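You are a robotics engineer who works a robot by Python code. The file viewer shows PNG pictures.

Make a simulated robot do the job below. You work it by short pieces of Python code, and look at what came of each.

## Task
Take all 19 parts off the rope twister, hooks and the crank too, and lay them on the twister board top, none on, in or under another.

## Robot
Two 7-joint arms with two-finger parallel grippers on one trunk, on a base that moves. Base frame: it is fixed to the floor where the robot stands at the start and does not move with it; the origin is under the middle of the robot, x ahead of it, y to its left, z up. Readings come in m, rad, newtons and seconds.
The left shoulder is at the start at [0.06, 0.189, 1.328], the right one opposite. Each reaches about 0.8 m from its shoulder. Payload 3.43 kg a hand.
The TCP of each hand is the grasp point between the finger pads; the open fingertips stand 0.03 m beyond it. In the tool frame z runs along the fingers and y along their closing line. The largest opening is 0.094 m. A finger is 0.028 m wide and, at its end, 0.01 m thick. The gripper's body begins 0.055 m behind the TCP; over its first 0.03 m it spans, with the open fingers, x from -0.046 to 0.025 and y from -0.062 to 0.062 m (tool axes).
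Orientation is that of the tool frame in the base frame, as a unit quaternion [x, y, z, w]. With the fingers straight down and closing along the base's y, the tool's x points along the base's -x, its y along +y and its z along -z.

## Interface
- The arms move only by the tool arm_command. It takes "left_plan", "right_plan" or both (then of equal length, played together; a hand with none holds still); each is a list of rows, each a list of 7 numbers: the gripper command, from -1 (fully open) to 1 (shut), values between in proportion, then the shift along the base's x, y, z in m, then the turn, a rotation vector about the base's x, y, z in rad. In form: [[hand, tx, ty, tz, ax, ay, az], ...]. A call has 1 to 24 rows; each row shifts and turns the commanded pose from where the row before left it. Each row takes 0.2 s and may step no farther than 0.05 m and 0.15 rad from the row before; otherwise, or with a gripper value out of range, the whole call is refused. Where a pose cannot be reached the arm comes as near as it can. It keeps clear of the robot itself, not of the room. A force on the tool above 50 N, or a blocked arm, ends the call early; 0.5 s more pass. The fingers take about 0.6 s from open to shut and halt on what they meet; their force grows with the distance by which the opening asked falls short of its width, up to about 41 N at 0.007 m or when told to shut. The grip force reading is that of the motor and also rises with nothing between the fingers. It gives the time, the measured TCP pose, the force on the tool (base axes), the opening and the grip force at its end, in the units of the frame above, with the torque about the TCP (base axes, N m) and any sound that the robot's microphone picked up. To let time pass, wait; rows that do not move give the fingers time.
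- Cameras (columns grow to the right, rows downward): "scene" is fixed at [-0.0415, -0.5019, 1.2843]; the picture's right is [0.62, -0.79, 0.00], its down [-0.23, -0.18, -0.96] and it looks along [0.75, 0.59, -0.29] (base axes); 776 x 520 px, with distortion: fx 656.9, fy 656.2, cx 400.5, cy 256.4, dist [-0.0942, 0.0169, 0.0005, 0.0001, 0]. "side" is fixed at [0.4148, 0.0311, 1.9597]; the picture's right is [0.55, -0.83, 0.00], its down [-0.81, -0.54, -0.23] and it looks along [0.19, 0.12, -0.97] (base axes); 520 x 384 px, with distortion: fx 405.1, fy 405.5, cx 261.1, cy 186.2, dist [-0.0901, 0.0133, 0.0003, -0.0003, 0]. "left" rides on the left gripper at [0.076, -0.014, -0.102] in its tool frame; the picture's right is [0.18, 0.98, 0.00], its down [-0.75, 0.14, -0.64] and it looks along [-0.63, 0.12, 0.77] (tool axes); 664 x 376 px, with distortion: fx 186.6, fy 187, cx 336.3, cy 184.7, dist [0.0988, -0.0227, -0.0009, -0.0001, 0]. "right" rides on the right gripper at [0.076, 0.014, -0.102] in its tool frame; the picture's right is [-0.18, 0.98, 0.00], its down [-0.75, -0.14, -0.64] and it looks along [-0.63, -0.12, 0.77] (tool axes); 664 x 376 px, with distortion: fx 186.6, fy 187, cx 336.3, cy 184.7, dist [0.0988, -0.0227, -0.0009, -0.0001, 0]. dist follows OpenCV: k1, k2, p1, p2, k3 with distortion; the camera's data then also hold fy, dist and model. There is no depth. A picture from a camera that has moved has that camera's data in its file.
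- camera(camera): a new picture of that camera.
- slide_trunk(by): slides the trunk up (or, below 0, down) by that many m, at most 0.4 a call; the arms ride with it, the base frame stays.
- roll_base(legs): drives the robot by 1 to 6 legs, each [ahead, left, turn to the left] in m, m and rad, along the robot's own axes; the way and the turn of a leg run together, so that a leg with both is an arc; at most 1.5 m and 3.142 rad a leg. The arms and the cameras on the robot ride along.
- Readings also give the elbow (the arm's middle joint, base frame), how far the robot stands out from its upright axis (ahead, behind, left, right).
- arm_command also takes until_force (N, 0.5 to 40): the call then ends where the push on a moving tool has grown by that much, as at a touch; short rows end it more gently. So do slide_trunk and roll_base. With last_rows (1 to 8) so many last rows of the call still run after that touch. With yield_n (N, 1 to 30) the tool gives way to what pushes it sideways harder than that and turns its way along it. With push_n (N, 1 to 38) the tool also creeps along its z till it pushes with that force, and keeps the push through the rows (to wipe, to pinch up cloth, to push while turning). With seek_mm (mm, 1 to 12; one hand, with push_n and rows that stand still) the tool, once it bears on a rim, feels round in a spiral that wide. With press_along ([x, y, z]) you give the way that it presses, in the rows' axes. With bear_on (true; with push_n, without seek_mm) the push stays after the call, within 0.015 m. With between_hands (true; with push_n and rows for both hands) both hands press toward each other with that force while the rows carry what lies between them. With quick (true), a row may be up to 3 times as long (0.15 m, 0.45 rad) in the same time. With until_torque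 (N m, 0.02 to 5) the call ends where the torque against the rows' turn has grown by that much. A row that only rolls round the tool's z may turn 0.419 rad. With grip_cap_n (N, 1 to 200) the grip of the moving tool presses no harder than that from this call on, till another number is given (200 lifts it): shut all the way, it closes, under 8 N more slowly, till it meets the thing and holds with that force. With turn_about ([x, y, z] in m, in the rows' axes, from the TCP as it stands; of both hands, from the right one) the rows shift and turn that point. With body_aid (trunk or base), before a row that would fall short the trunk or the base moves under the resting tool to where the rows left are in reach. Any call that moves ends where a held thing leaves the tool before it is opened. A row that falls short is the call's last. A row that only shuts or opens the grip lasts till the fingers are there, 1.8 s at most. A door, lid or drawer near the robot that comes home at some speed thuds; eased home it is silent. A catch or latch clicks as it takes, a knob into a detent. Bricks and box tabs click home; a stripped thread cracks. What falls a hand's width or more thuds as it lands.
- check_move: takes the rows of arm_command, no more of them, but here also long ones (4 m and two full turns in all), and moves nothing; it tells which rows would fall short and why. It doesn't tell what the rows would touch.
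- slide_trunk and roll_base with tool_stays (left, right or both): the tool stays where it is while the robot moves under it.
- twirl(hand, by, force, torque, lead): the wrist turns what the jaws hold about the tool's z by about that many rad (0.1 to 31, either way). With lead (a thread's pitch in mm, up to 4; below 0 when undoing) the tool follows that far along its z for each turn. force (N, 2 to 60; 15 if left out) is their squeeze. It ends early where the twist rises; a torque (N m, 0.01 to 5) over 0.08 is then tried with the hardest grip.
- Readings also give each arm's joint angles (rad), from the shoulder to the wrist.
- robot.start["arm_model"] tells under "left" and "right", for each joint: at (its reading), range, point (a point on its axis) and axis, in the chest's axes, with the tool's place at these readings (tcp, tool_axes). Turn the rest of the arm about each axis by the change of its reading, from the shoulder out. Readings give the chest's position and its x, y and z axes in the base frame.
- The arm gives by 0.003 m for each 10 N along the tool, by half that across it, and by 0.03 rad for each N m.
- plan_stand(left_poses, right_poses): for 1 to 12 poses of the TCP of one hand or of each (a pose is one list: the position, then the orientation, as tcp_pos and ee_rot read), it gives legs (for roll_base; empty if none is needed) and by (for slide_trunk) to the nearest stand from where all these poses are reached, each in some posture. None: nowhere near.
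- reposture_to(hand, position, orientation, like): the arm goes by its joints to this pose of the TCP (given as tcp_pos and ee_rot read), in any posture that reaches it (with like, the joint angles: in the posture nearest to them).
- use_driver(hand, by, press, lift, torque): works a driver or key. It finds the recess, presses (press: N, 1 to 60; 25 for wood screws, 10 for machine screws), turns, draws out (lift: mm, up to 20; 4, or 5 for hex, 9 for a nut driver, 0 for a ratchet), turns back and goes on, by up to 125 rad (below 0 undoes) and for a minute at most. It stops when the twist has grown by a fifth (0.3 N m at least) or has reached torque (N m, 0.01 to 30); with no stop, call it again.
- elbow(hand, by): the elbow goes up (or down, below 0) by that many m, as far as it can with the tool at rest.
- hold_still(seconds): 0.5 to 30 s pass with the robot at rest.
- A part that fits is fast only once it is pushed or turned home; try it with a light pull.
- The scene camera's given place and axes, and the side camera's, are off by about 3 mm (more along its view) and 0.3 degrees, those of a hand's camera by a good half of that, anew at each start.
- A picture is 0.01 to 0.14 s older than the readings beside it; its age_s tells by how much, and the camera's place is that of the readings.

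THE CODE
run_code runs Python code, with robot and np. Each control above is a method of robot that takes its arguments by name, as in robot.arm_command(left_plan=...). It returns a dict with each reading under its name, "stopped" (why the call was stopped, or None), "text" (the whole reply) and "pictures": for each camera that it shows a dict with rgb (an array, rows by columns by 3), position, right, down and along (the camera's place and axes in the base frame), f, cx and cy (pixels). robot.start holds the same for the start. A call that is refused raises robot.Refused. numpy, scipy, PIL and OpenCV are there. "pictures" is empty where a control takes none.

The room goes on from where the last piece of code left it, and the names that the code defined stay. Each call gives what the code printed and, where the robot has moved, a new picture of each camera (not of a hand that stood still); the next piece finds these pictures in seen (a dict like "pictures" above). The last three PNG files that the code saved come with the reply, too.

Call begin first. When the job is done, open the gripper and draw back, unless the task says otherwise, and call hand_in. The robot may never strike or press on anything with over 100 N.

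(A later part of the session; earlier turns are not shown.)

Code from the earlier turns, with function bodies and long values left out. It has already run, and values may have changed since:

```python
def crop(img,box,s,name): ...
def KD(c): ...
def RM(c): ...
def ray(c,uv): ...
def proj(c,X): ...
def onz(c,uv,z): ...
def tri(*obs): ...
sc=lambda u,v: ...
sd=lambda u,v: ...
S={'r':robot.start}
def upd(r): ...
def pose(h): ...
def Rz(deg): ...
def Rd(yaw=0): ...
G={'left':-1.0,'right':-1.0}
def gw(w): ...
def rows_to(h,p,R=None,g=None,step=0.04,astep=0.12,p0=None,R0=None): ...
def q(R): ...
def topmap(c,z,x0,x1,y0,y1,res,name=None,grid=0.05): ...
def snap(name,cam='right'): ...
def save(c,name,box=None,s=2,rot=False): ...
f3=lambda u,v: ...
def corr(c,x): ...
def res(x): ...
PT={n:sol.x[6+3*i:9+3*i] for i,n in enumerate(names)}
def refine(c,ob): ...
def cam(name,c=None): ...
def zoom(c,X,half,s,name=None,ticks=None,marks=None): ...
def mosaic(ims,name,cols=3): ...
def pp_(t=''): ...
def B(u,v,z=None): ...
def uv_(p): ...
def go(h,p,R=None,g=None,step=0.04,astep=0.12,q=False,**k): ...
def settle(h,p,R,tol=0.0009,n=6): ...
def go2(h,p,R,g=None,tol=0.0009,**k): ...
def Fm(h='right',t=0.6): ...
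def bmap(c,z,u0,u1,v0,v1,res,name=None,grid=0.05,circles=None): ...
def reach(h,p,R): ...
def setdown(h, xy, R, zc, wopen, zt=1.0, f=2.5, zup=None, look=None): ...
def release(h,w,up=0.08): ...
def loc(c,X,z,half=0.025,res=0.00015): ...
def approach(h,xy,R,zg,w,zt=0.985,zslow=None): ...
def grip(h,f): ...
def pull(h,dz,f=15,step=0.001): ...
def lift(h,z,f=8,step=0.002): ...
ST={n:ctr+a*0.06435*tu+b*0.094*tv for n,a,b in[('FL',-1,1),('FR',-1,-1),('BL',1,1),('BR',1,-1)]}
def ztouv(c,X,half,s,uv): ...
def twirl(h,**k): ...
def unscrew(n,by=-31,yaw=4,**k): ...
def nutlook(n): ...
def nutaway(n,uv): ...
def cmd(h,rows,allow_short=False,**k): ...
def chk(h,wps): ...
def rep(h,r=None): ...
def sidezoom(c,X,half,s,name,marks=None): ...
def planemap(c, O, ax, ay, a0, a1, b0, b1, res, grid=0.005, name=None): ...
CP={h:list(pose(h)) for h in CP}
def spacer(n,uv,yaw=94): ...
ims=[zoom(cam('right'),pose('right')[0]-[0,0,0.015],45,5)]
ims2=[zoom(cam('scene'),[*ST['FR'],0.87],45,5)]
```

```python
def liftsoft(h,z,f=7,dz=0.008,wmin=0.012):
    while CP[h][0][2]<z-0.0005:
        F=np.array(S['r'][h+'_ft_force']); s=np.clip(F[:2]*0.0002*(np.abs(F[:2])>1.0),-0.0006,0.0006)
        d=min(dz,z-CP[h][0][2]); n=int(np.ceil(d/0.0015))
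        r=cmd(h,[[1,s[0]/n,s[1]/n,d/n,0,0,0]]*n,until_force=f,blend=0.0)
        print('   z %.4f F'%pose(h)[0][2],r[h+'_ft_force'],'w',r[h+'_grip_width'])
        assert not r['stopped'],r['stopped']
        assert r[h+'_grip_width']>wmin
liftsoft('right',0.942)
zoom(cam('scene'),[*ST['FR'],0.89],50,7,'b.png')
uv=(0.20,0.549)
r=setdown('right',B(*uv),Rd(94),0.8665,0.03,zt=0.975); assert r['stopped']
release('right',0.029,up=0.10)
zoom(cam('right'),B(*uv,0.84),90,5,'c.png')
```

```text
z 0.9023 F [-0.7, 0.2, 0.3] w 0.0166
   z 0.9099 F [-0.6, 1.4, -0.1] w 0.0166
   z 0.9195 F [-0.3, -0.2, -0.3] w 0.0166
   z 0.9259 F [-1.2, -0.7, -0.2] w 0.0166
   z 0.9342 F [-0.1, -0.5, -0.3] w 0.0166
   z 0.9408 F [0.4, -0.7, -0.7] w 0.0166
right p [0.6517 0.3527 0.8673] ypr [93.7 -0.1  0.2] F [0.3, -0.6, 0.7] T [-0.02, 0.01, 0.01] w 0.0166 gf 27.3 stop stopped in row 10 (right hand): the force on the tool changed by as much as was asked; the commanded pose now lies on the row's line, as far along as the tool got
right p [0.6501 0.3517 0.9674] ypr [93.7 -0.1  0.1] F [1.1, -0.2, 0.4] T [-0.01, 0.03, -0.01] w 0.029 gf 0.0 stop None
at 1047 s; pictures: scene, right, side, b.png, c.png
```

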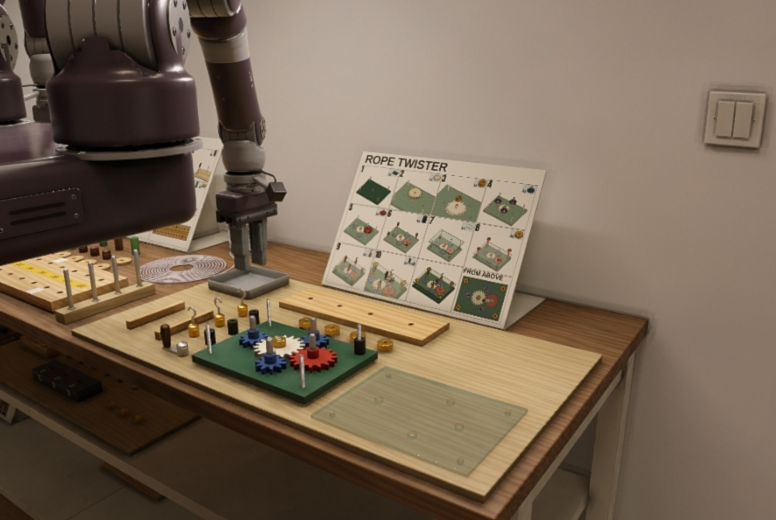

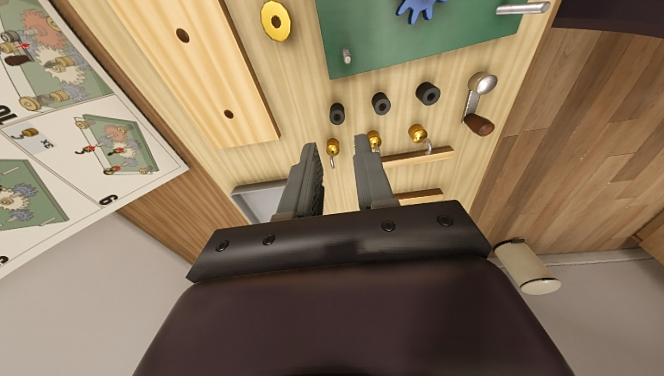

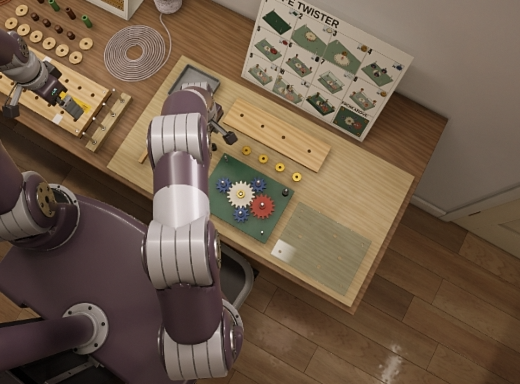

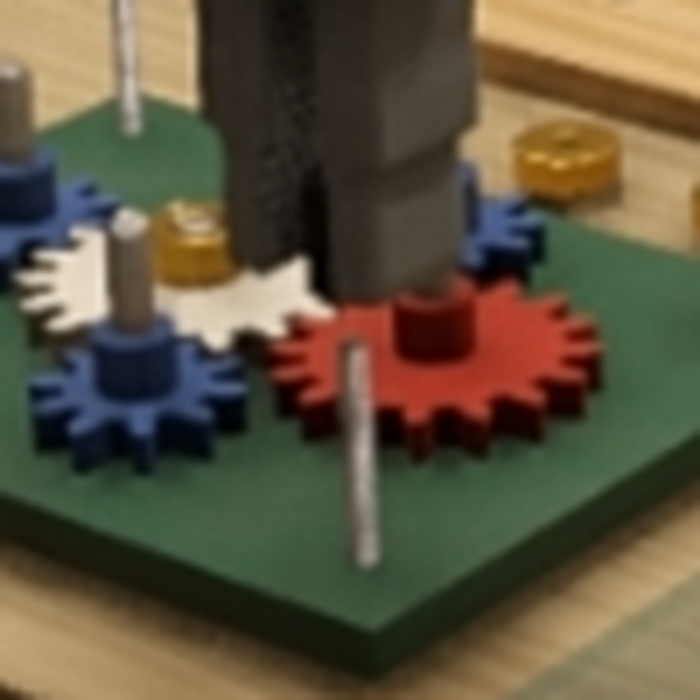

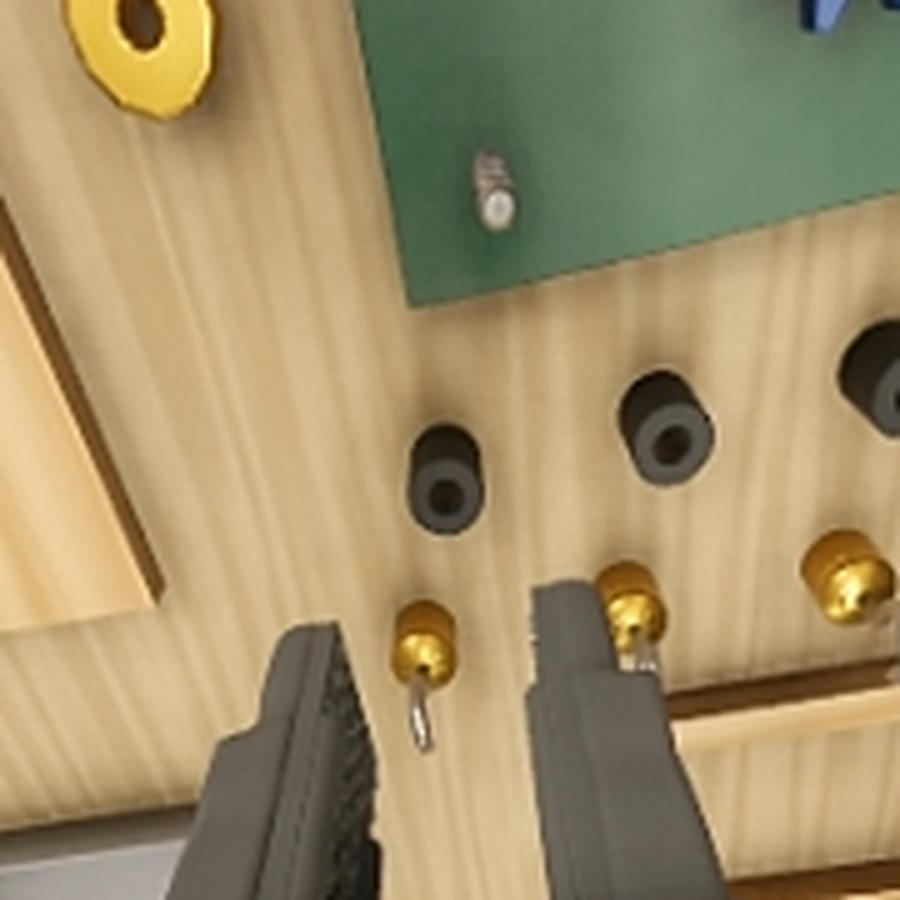

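```python
n='BR'; uv=(0.25,0.555)
approach('right',ST[n],Rd(4),0.883,0.033,zt=0.965,zslow=0.935)
zoom(cam('right'),[*ST[n],0.87],60,6,'a.png')
grip('right',30); assert 0.014<S['r']['right_grip_width']<0.02
liftsoft('right',0.942)
zoom(cam('scene'),[*ST[n],0.89],50,7,'b.png')
r=setdown('right',B(*uv),Rd(4),0.8665,0.03,zt=0.975); assert r['stopped']
release('right',0.029,up=0.10)
zoom(cam('right'),B(*uv,0.84),90,5,'c.png')
```

```text
right p [0.6499 0.1072 0.8822] ypr [ 3.9  0.1 -0.2] F [0.1, 0.0, -0.6] T [0.0, 0.0, -0.04] w 0.0329 gf 0.0 stop None
right p [0.6498 0.1046 0.8827] ypr [ 3.9 -0.1 -0.1] F [-0.9, -0.1, 0.8] T [0.01, -0.03, -0.02] w 0.0168 gf 24.4 stop None
   z 0.8900 F [-0.2, -0.7, 0.7] w 0.0168
   z 0.8976 F [-2.0, 1.7, -0.8] w 0.0168
   z 0.9058 F [1.3, 2.6, -0.3] w 0.0168
   z 0.9133 F [2.5, 0.1, -0.9] w 0.0168
   z 0.9209 F [0.0, -0.4, -0.7] w 0.0168
   z 0.9297 F [0.9, -0.2, -0.5] w 0.0168
   z 0.9370 F [0.0, 0.5, -0.8] w 0.0168
   z 0.9413 F [-0.4, 0.6, 0.4] w 0.0168
right p [0.6993 0.3597 0.8656] ypr [ 3.9 -0.1  0.2] F [-0.1, 0.3, 0.8] T [-0.03, 0.01, -0.02] w 0.0168 gf 24.6 stop stopped in row 11 (right hand): the force on the tool changed by as much as was asked; the commanded pose now lies on the row's line, as far along as the tool got
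right p [0.6989 0.3614 0.9676] ypr [4.  0.1 0.1] F [0.0, 0.3, 0.5] T [-0.03, -0.03, -0.01] w 0.0293 gf 0.1 stop None
at 1081 s; pictures: scene, right, side, a.png, b.png, c.png
```

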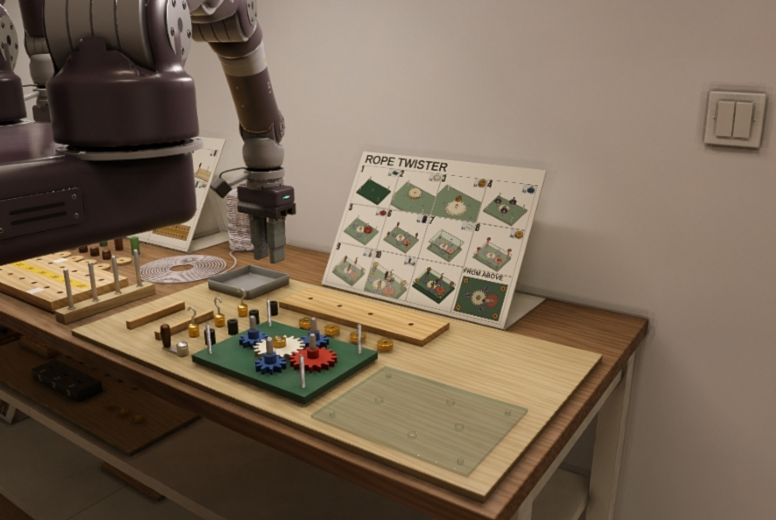

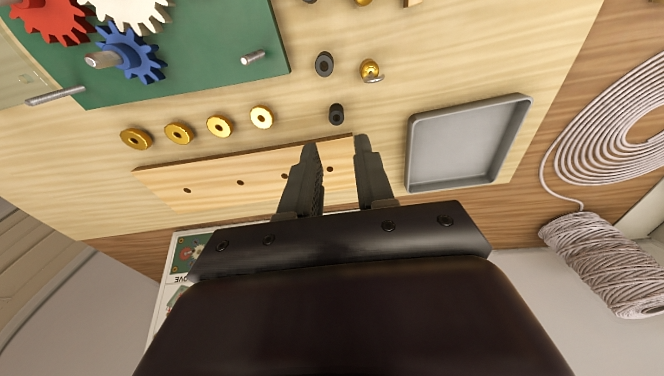

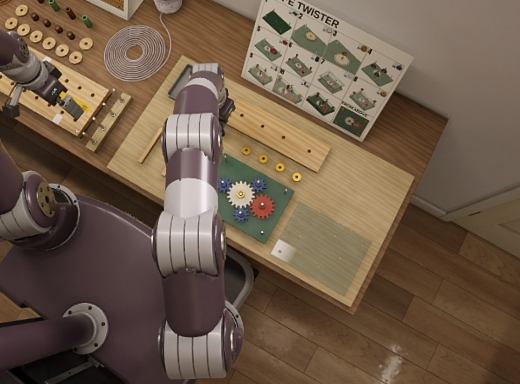

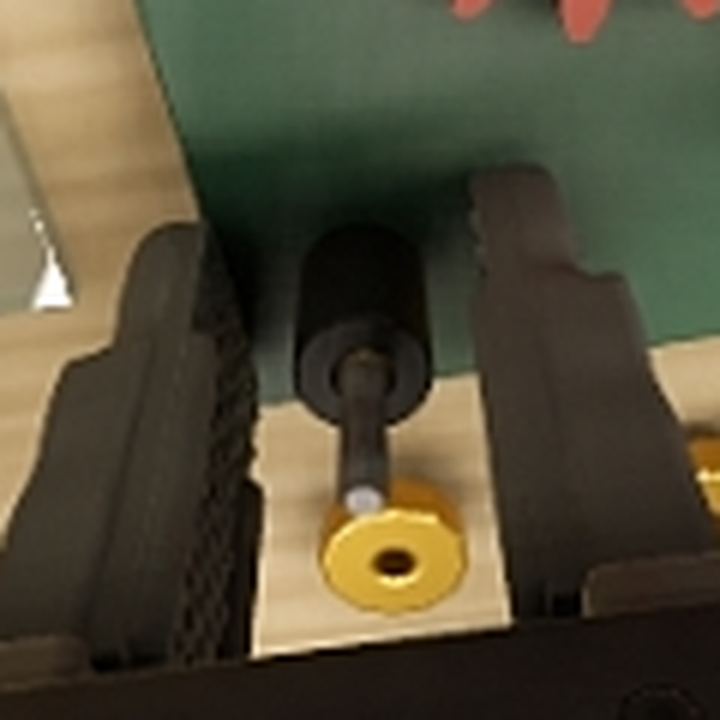

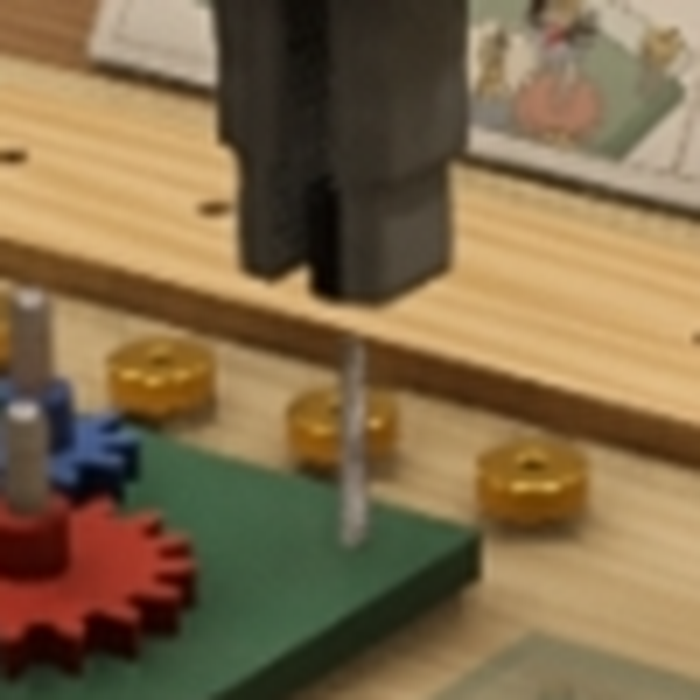

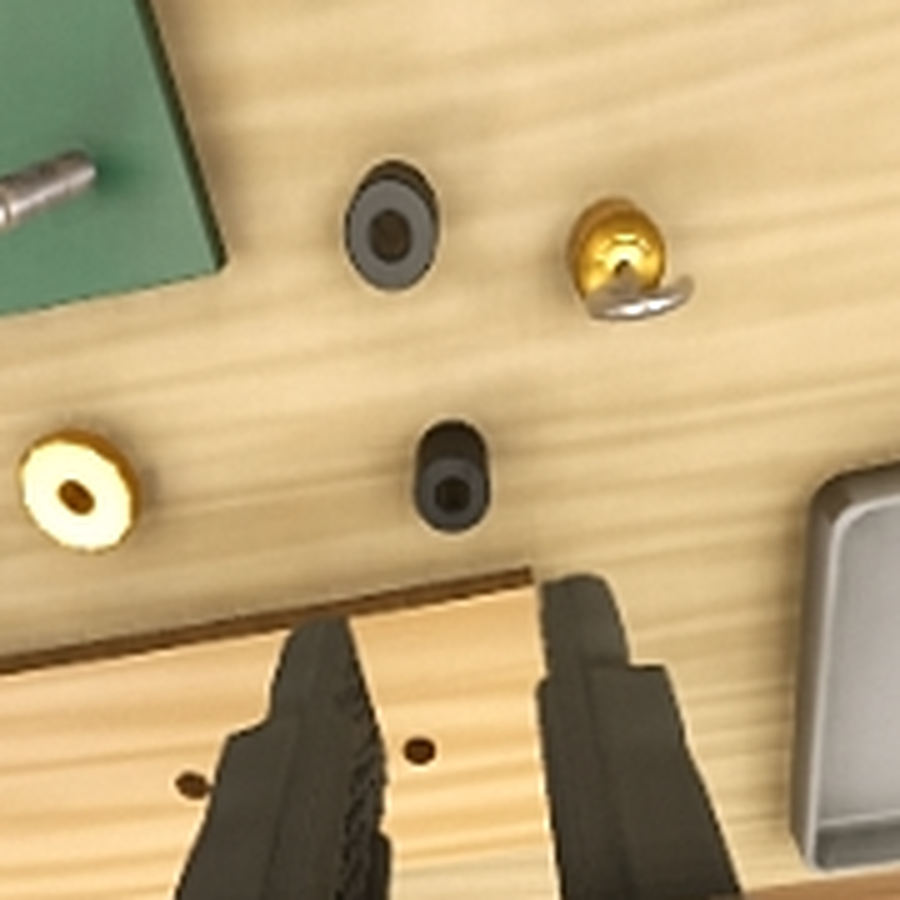

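```python
CC=np.array([0.5783,0.2059])
approach('right',CC,Rd(4),0.897,0.036,zt=0.965,zslow=0.935)
r=cmd('right',[[G['right'],0,0,-0.0007,0,0,0]]*16,until_force=2.5); rep('right')
ZG=pose('right')[0][2]; print('gear top',ZG-0.03)
go2('right',(*CC,ZG+0.0015),Rd(4))
c=cam('right'); zoom(c,[*CC,0.868],55,7,'a.png')
loc(c,CC,0.870,half=0.02,res=0.00008).save('b.png')
zoom(cam('scene'),[*CC,0.868],50,8,'c.png')
```

```text
right p [0.5777 0.2054 0.8975] ypr [ 4.   0.1 -0. ] F [0.1, 0.0, 0.1] T [0.04, -0.02, 0.0] w 0.036 gf 0.1 stop None
right p [0.5787 0.2067 0.8867] ypr [ 4.   0.1 -0. ] F [0.1, 0.1, -0.2] T [-0.02, 0.0, 0.02] w 0.036 gf 0.2 stop stopped in row 16 (right hand): the force on the tool changed by as much as was asked; the commanded pose now lies on the row's line, as far along as the tool got
gear top 0.8567
right p [0.5785 0.2057 0.8889] ypr [ 4.  -0.3  0.1] F [-0.5, -0.7, 0.4] T [0.0, -0.01, 0.01] w 0.036 gf 0.1 stop None
at 1093 s; pictures: scene, right, side, a.png, b.png, c.png
```

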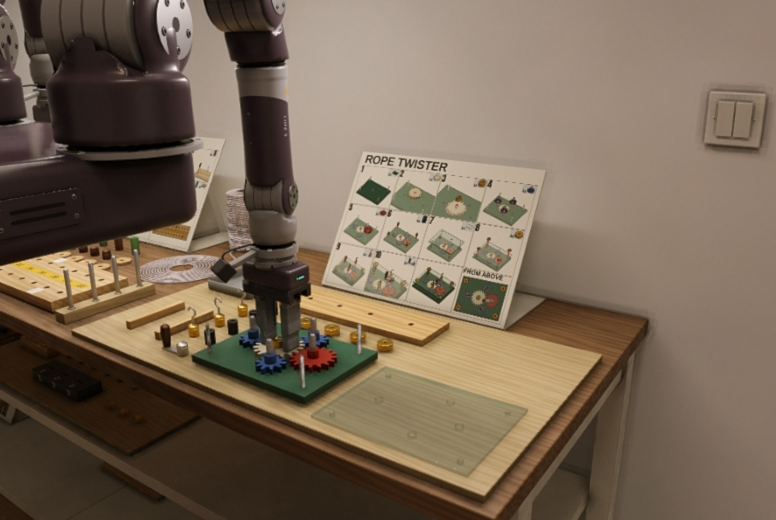

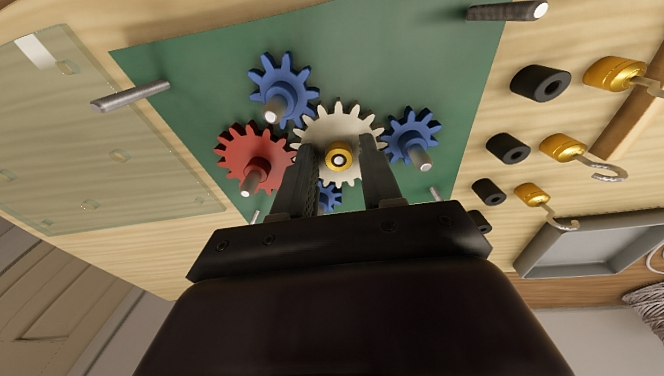

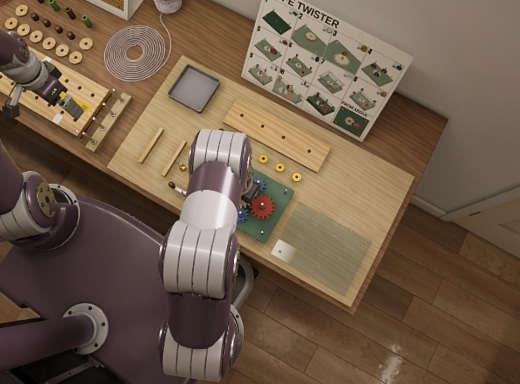

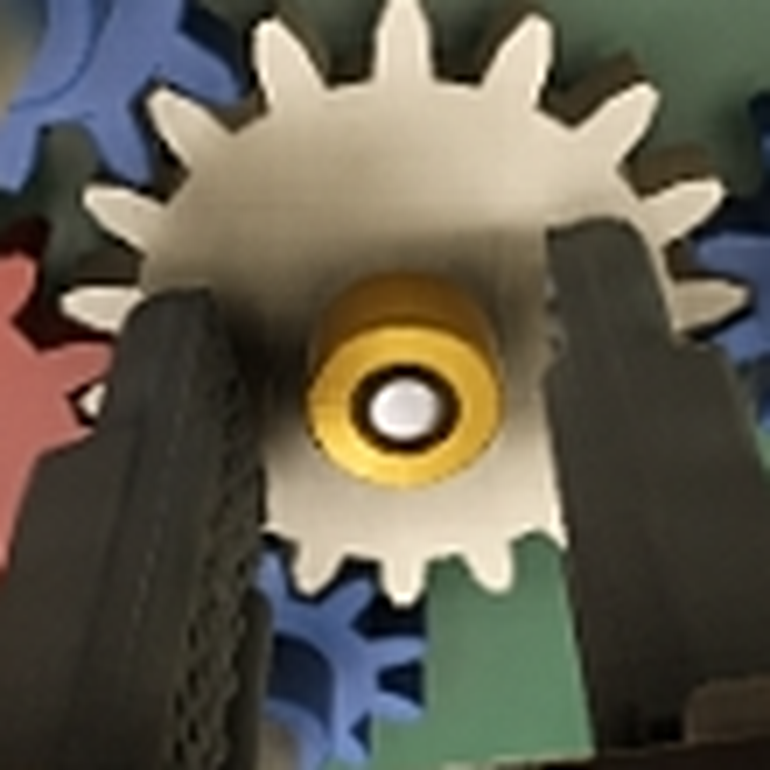

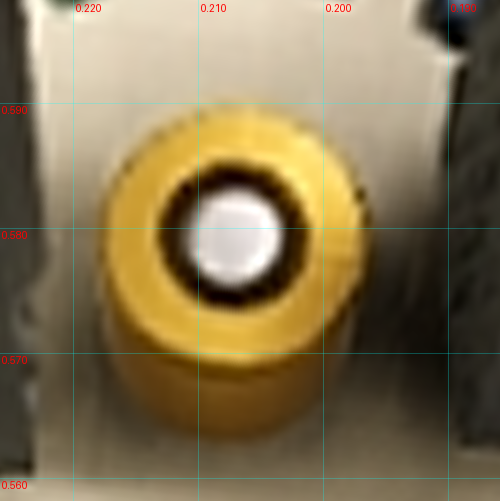

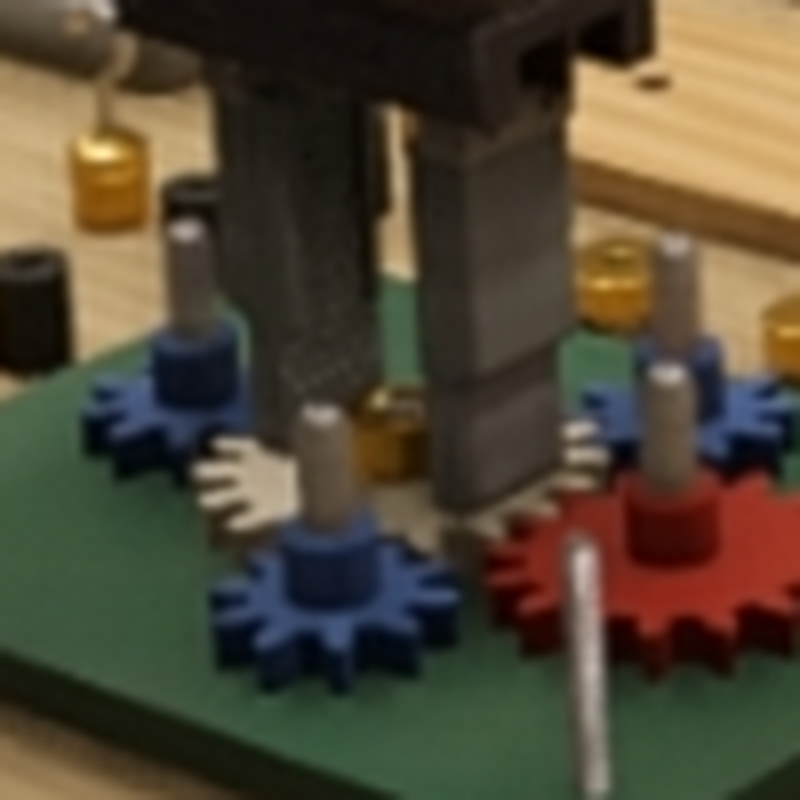

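```python
CC=np.array([0.5785,0.2068])
go2('right',(*CC,0.8886),Rd(4))
b0=cam('scene')
grip('right',30); print(Fm())
r=cmd('right',[[1,0,0,0.0007,0,0,0]]*7,until_force=12); rep('right'); print(Fm())
mosaic([zoom(b0,[*CC,0.85],100,4),zoom(cam('scene'),[*CC,0.85],100,4)],'a.png')
zoom(cam('right'),[*CC,0.868],55,7,'b.png')
```

```text
right p [0.5785 0.2076 0.8884] ypr [ 4.  -0.1  0.1] F [0.2, 0.5, -0.5] T [-0.04, -0.02, 0.03] w 0.036 gf 0.1 stop None
right p [0.5783 0.2078 0.8888] ypr [ 4.   0.1 -0.1] F [0.9, 0.2, 1.7] T [-0.01, 0.0, 0.02] w 0.0212 gf 24.0 stop None
[ 0.3 -0.5  2.4]
right p [0.5793 0.2074 0.8923] ypr [ 4.   0.2 -0.1] F [0.4, -0.7, -0.4] T [0.0, 0.0, 0.03] w 0.0212 gf 24.3 stop None
[ 0.  -0.1 -0.8]
at 1099 s; pictures: scene, right, side, a.png, b.png
```

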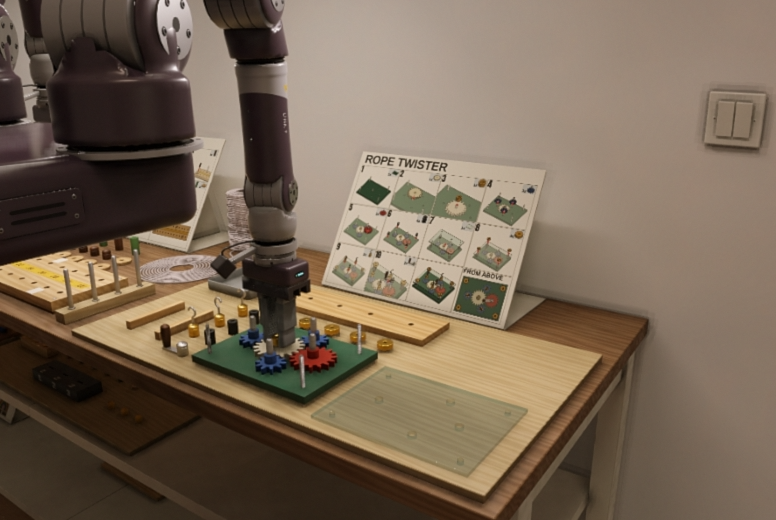

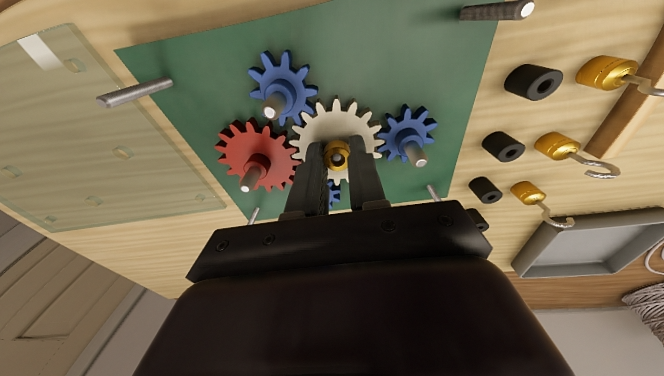

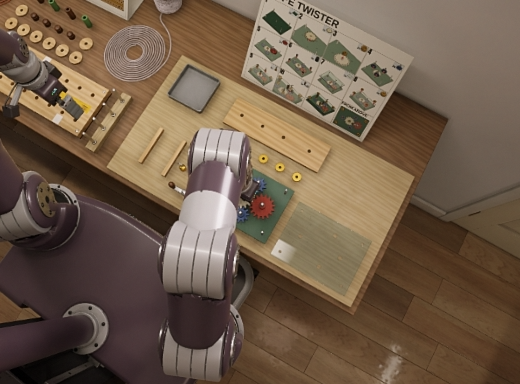

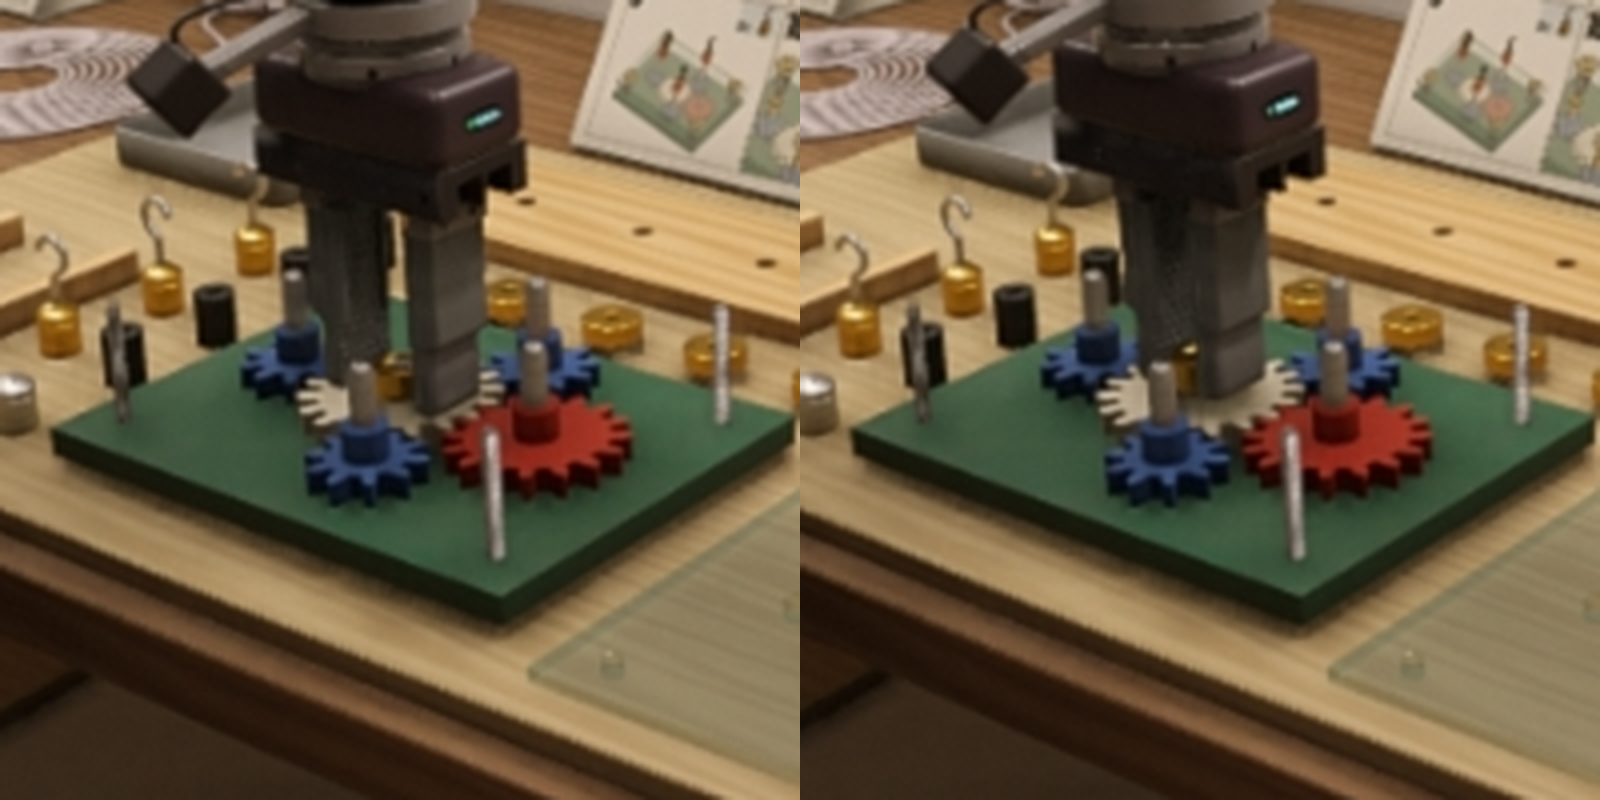

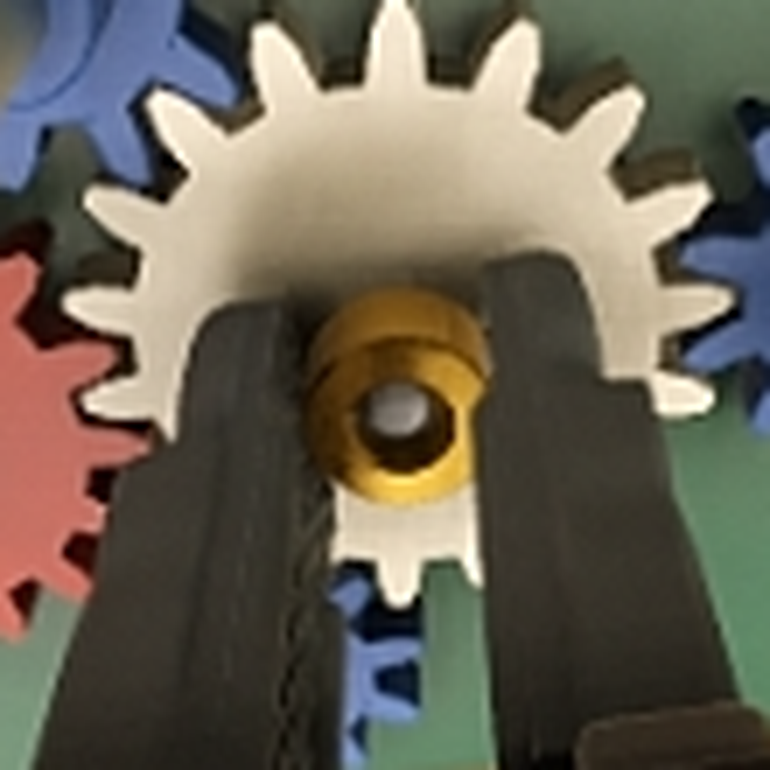

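```python
liftsoft('right',0.915)
go('right',(*CP['right'][0][:2],0.945),step=0.005,q=True)
zoom(cam('scene'),[*CC,0.88],60,6,'b.png')
uv=(0.242,0.511)
r=setdown('right',B(*uv),Rd(94),0.863,0.03,zt=0.975); assert r['stopped']
release('right',0.031,up=0.10)
zoom(cam('right'),B(*uv,0.84),90,5,'c.png')
```

```text
z 0.9000 F [-1.1, -0.3, -0.1] w 0.0212
   z 0.9092 F [-0.7, 0.3, -1.1] w 0.0212
   z 0.9135 F [-0.7, -0.3, -0.5] w 0.0212
right p [0.6956 0.3161 0.8634] ypr [94.1 -0.1  0.1] F [0.3, -0.5, 0.4] T [-0.01, 0.0, -0.07] w 0.0212 gf 24.5 stop stopped in row 12 (right hand): the force on the tool changed by as much as was asked; the commanded pose now lies on the row's line, as far along as the tool got
right p [0.6954 0.3149 0.9628] ypr [94.   0.1 -0.1] F [-0.6, -0.3, 0.6] T [-0.05, 0.01, 0.0] w 0.031 gf 0.0 stop None
at 1119 s; pictures: scene, right, side, b.png, c.png
```

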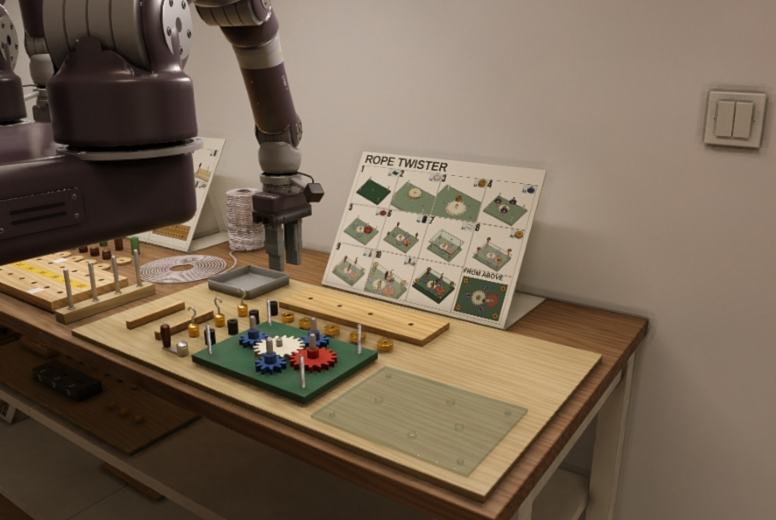

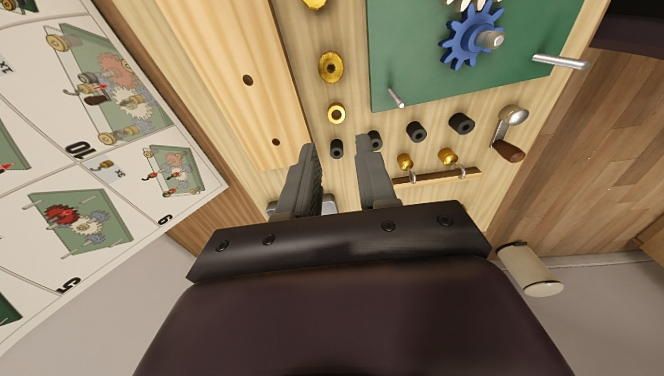

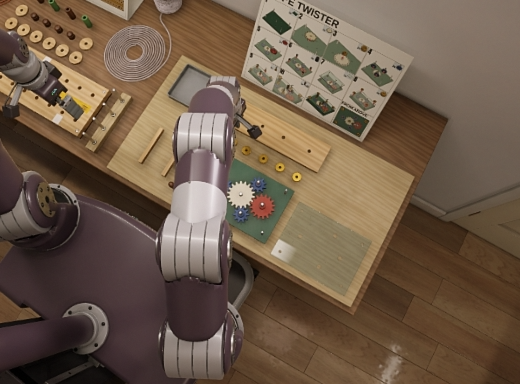

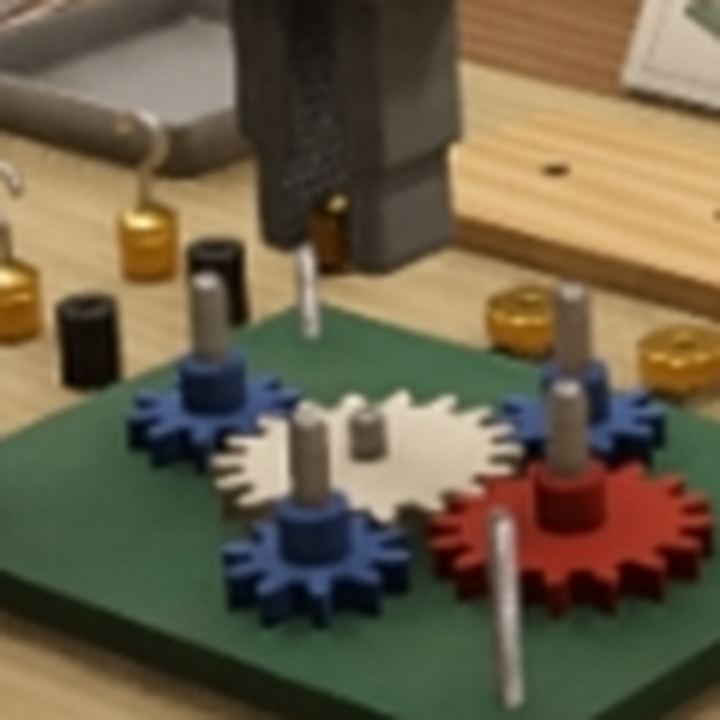

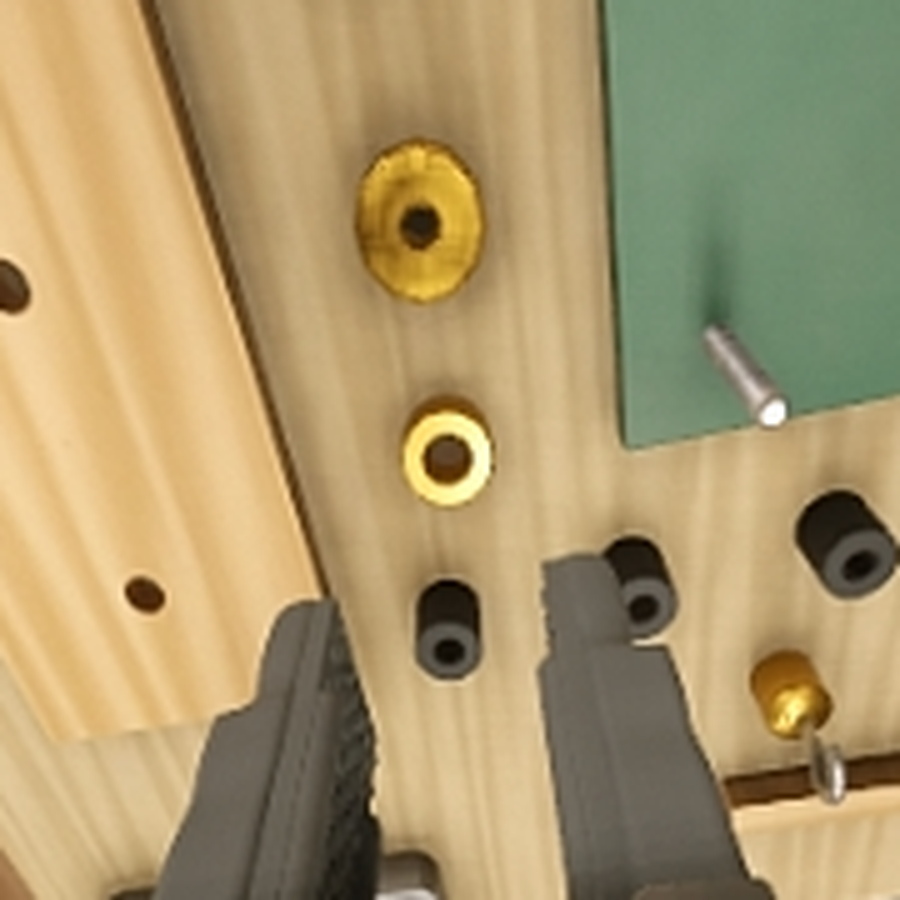

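```python
go('right',B(0.15,0.48,0.99),Rd(4),step=0.025,q=True)
r=upd(robot.roll_base(legs=[[0.015,-0.10,0]])); CP={h:list(pose(h)) for h in CP}; print(r['stopped'],r['robot x, y, heading'],r['chest position'],r['right_joint angles']); rep('right')
GP={n:PT[n][:2].copy() for n in('hL','hF','hB','hub')}
approach('right',GP['hL'],Rd(4),0.890,0.032,zt=0.965,zslow=0.94)
c=cam('right'); zoom(c,[*GP['hL'],0.868],55,7,'a.png')
zoom(cam('scene'),[*GP['hL'],0.868],50,8,'c.png')
```

```text
None [0.237, 0.147, 0.002] [0.2398, 0.1488, 1.311] [-0.597, 0.674, 0.675, 1.442, 0.0, 0.347, 0.527]
right p [0.6202 0.1777 0.9893] ypr [ 4.2 -0.1  0.1] F [-0.3, 0.1, 0.1] T [0.03, -0.03, -0.03] w 0.031 gf 0.1 stop None
right p [0.5755 0.2617 0.8891] ypr [ 3.7 -0.  -0.1] F [0.5, 0.0, -0.4] T [0.01, 0.02, -0.02] w 0.0321 gf 0.1 stop None
at 1129 s; pictures: scene, right, left, side, a.png, c.png
```

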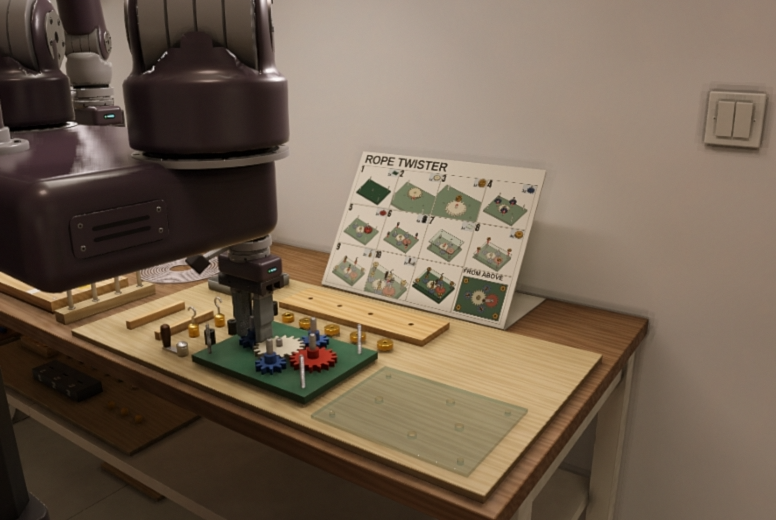

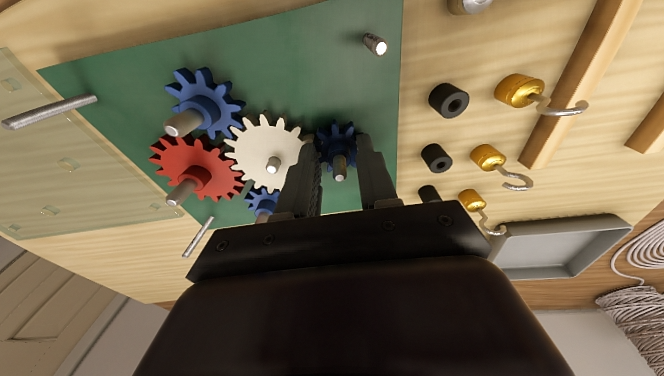

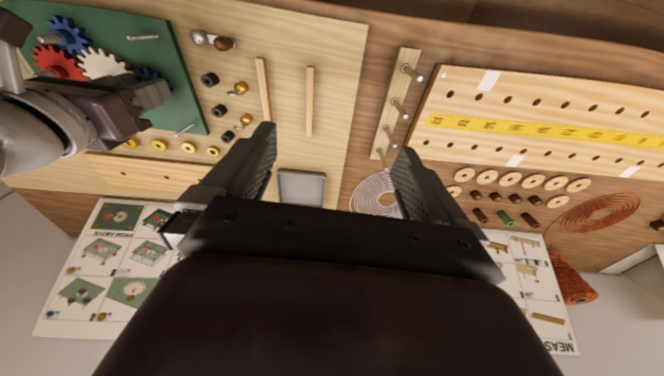

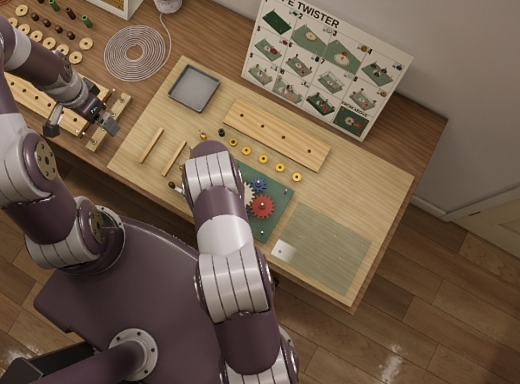

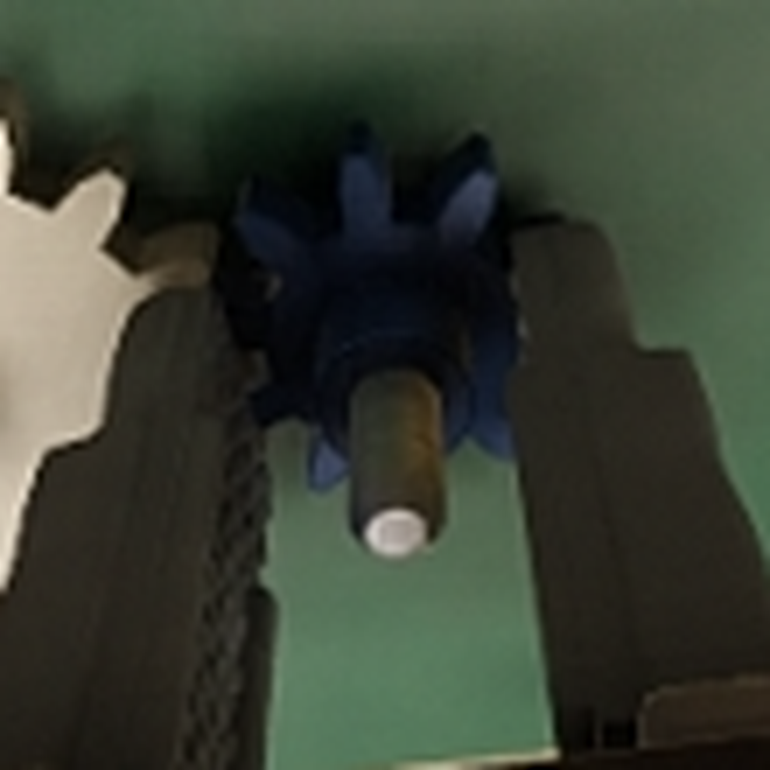

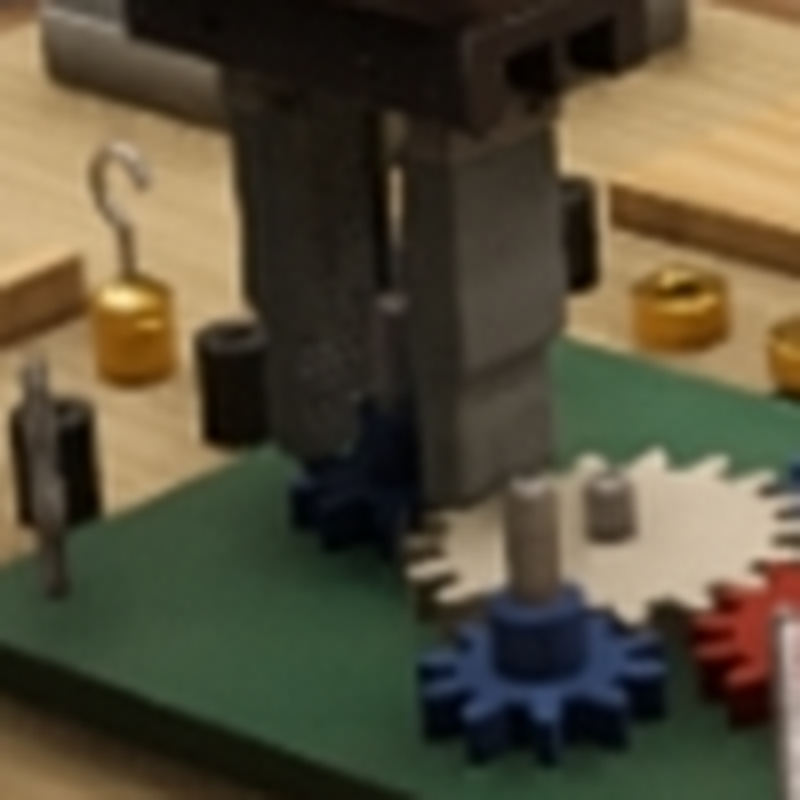

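```python
go2('right',(0.5750,0.2626,0.8903),Rd(4))
grip('right',30); assert 0.013<S['r']['right_grip_width']<0.02
zg=pose('right')[0][2]
liftsoft('right',0.915)
go('right',(*CP['right'][0][:2],0.975),step=0.006,q=True)
go2('right',B(0.26,0.13,0.975),Rd(4),step=0.025)
p=pose('right')[0]
zoom(cam('scene'),p-[0,0,0.03],35,12,'a.png',ticks=np.arange(0.915,0.975,0.005))
zoom(cam('right'),p-[0,0,0.025],55,7,'b.png')
print(zg)
```

```text
right p [0.5749 0.2624 0.8896] ypr [ 3.7 -0.  -0.1] F [0.3, 0.2, 0.4] T [0.03, 0.0, 0.0] w 0.0321 gf 0.1 stop None
right p [0.5753 0.2626 0.8898] ypr [ 3.9  0.1 -0. ] F [-1.5, 1.4, 1.8] T [0.03, 0.13, 0.0] w 0.0167 gf 24.7 stop None
   z 0.8954 F [-0.1, -0.1, 0.3] w 0.0167
   z 0.9052 F [1.6, 0.2, -1.2] w 0.0167
   z 0.9119 F [0.4, 0.6, -0.7] w 0.0167
   z 0.9120 F [-0.4, 0.8, -0.3] w 0.0167
right p [ 0.7416 -0.0618  0.9747] ypr [ 4.1  0.2 -0.4] F [-0.5, 0.5, -1.2] T [-0.01, -0.01, -0.04] w 0.0167 gf 24.7 stop None
0.8898
at 1146 s; pictures: scene, right, side, a.png, b.png
```

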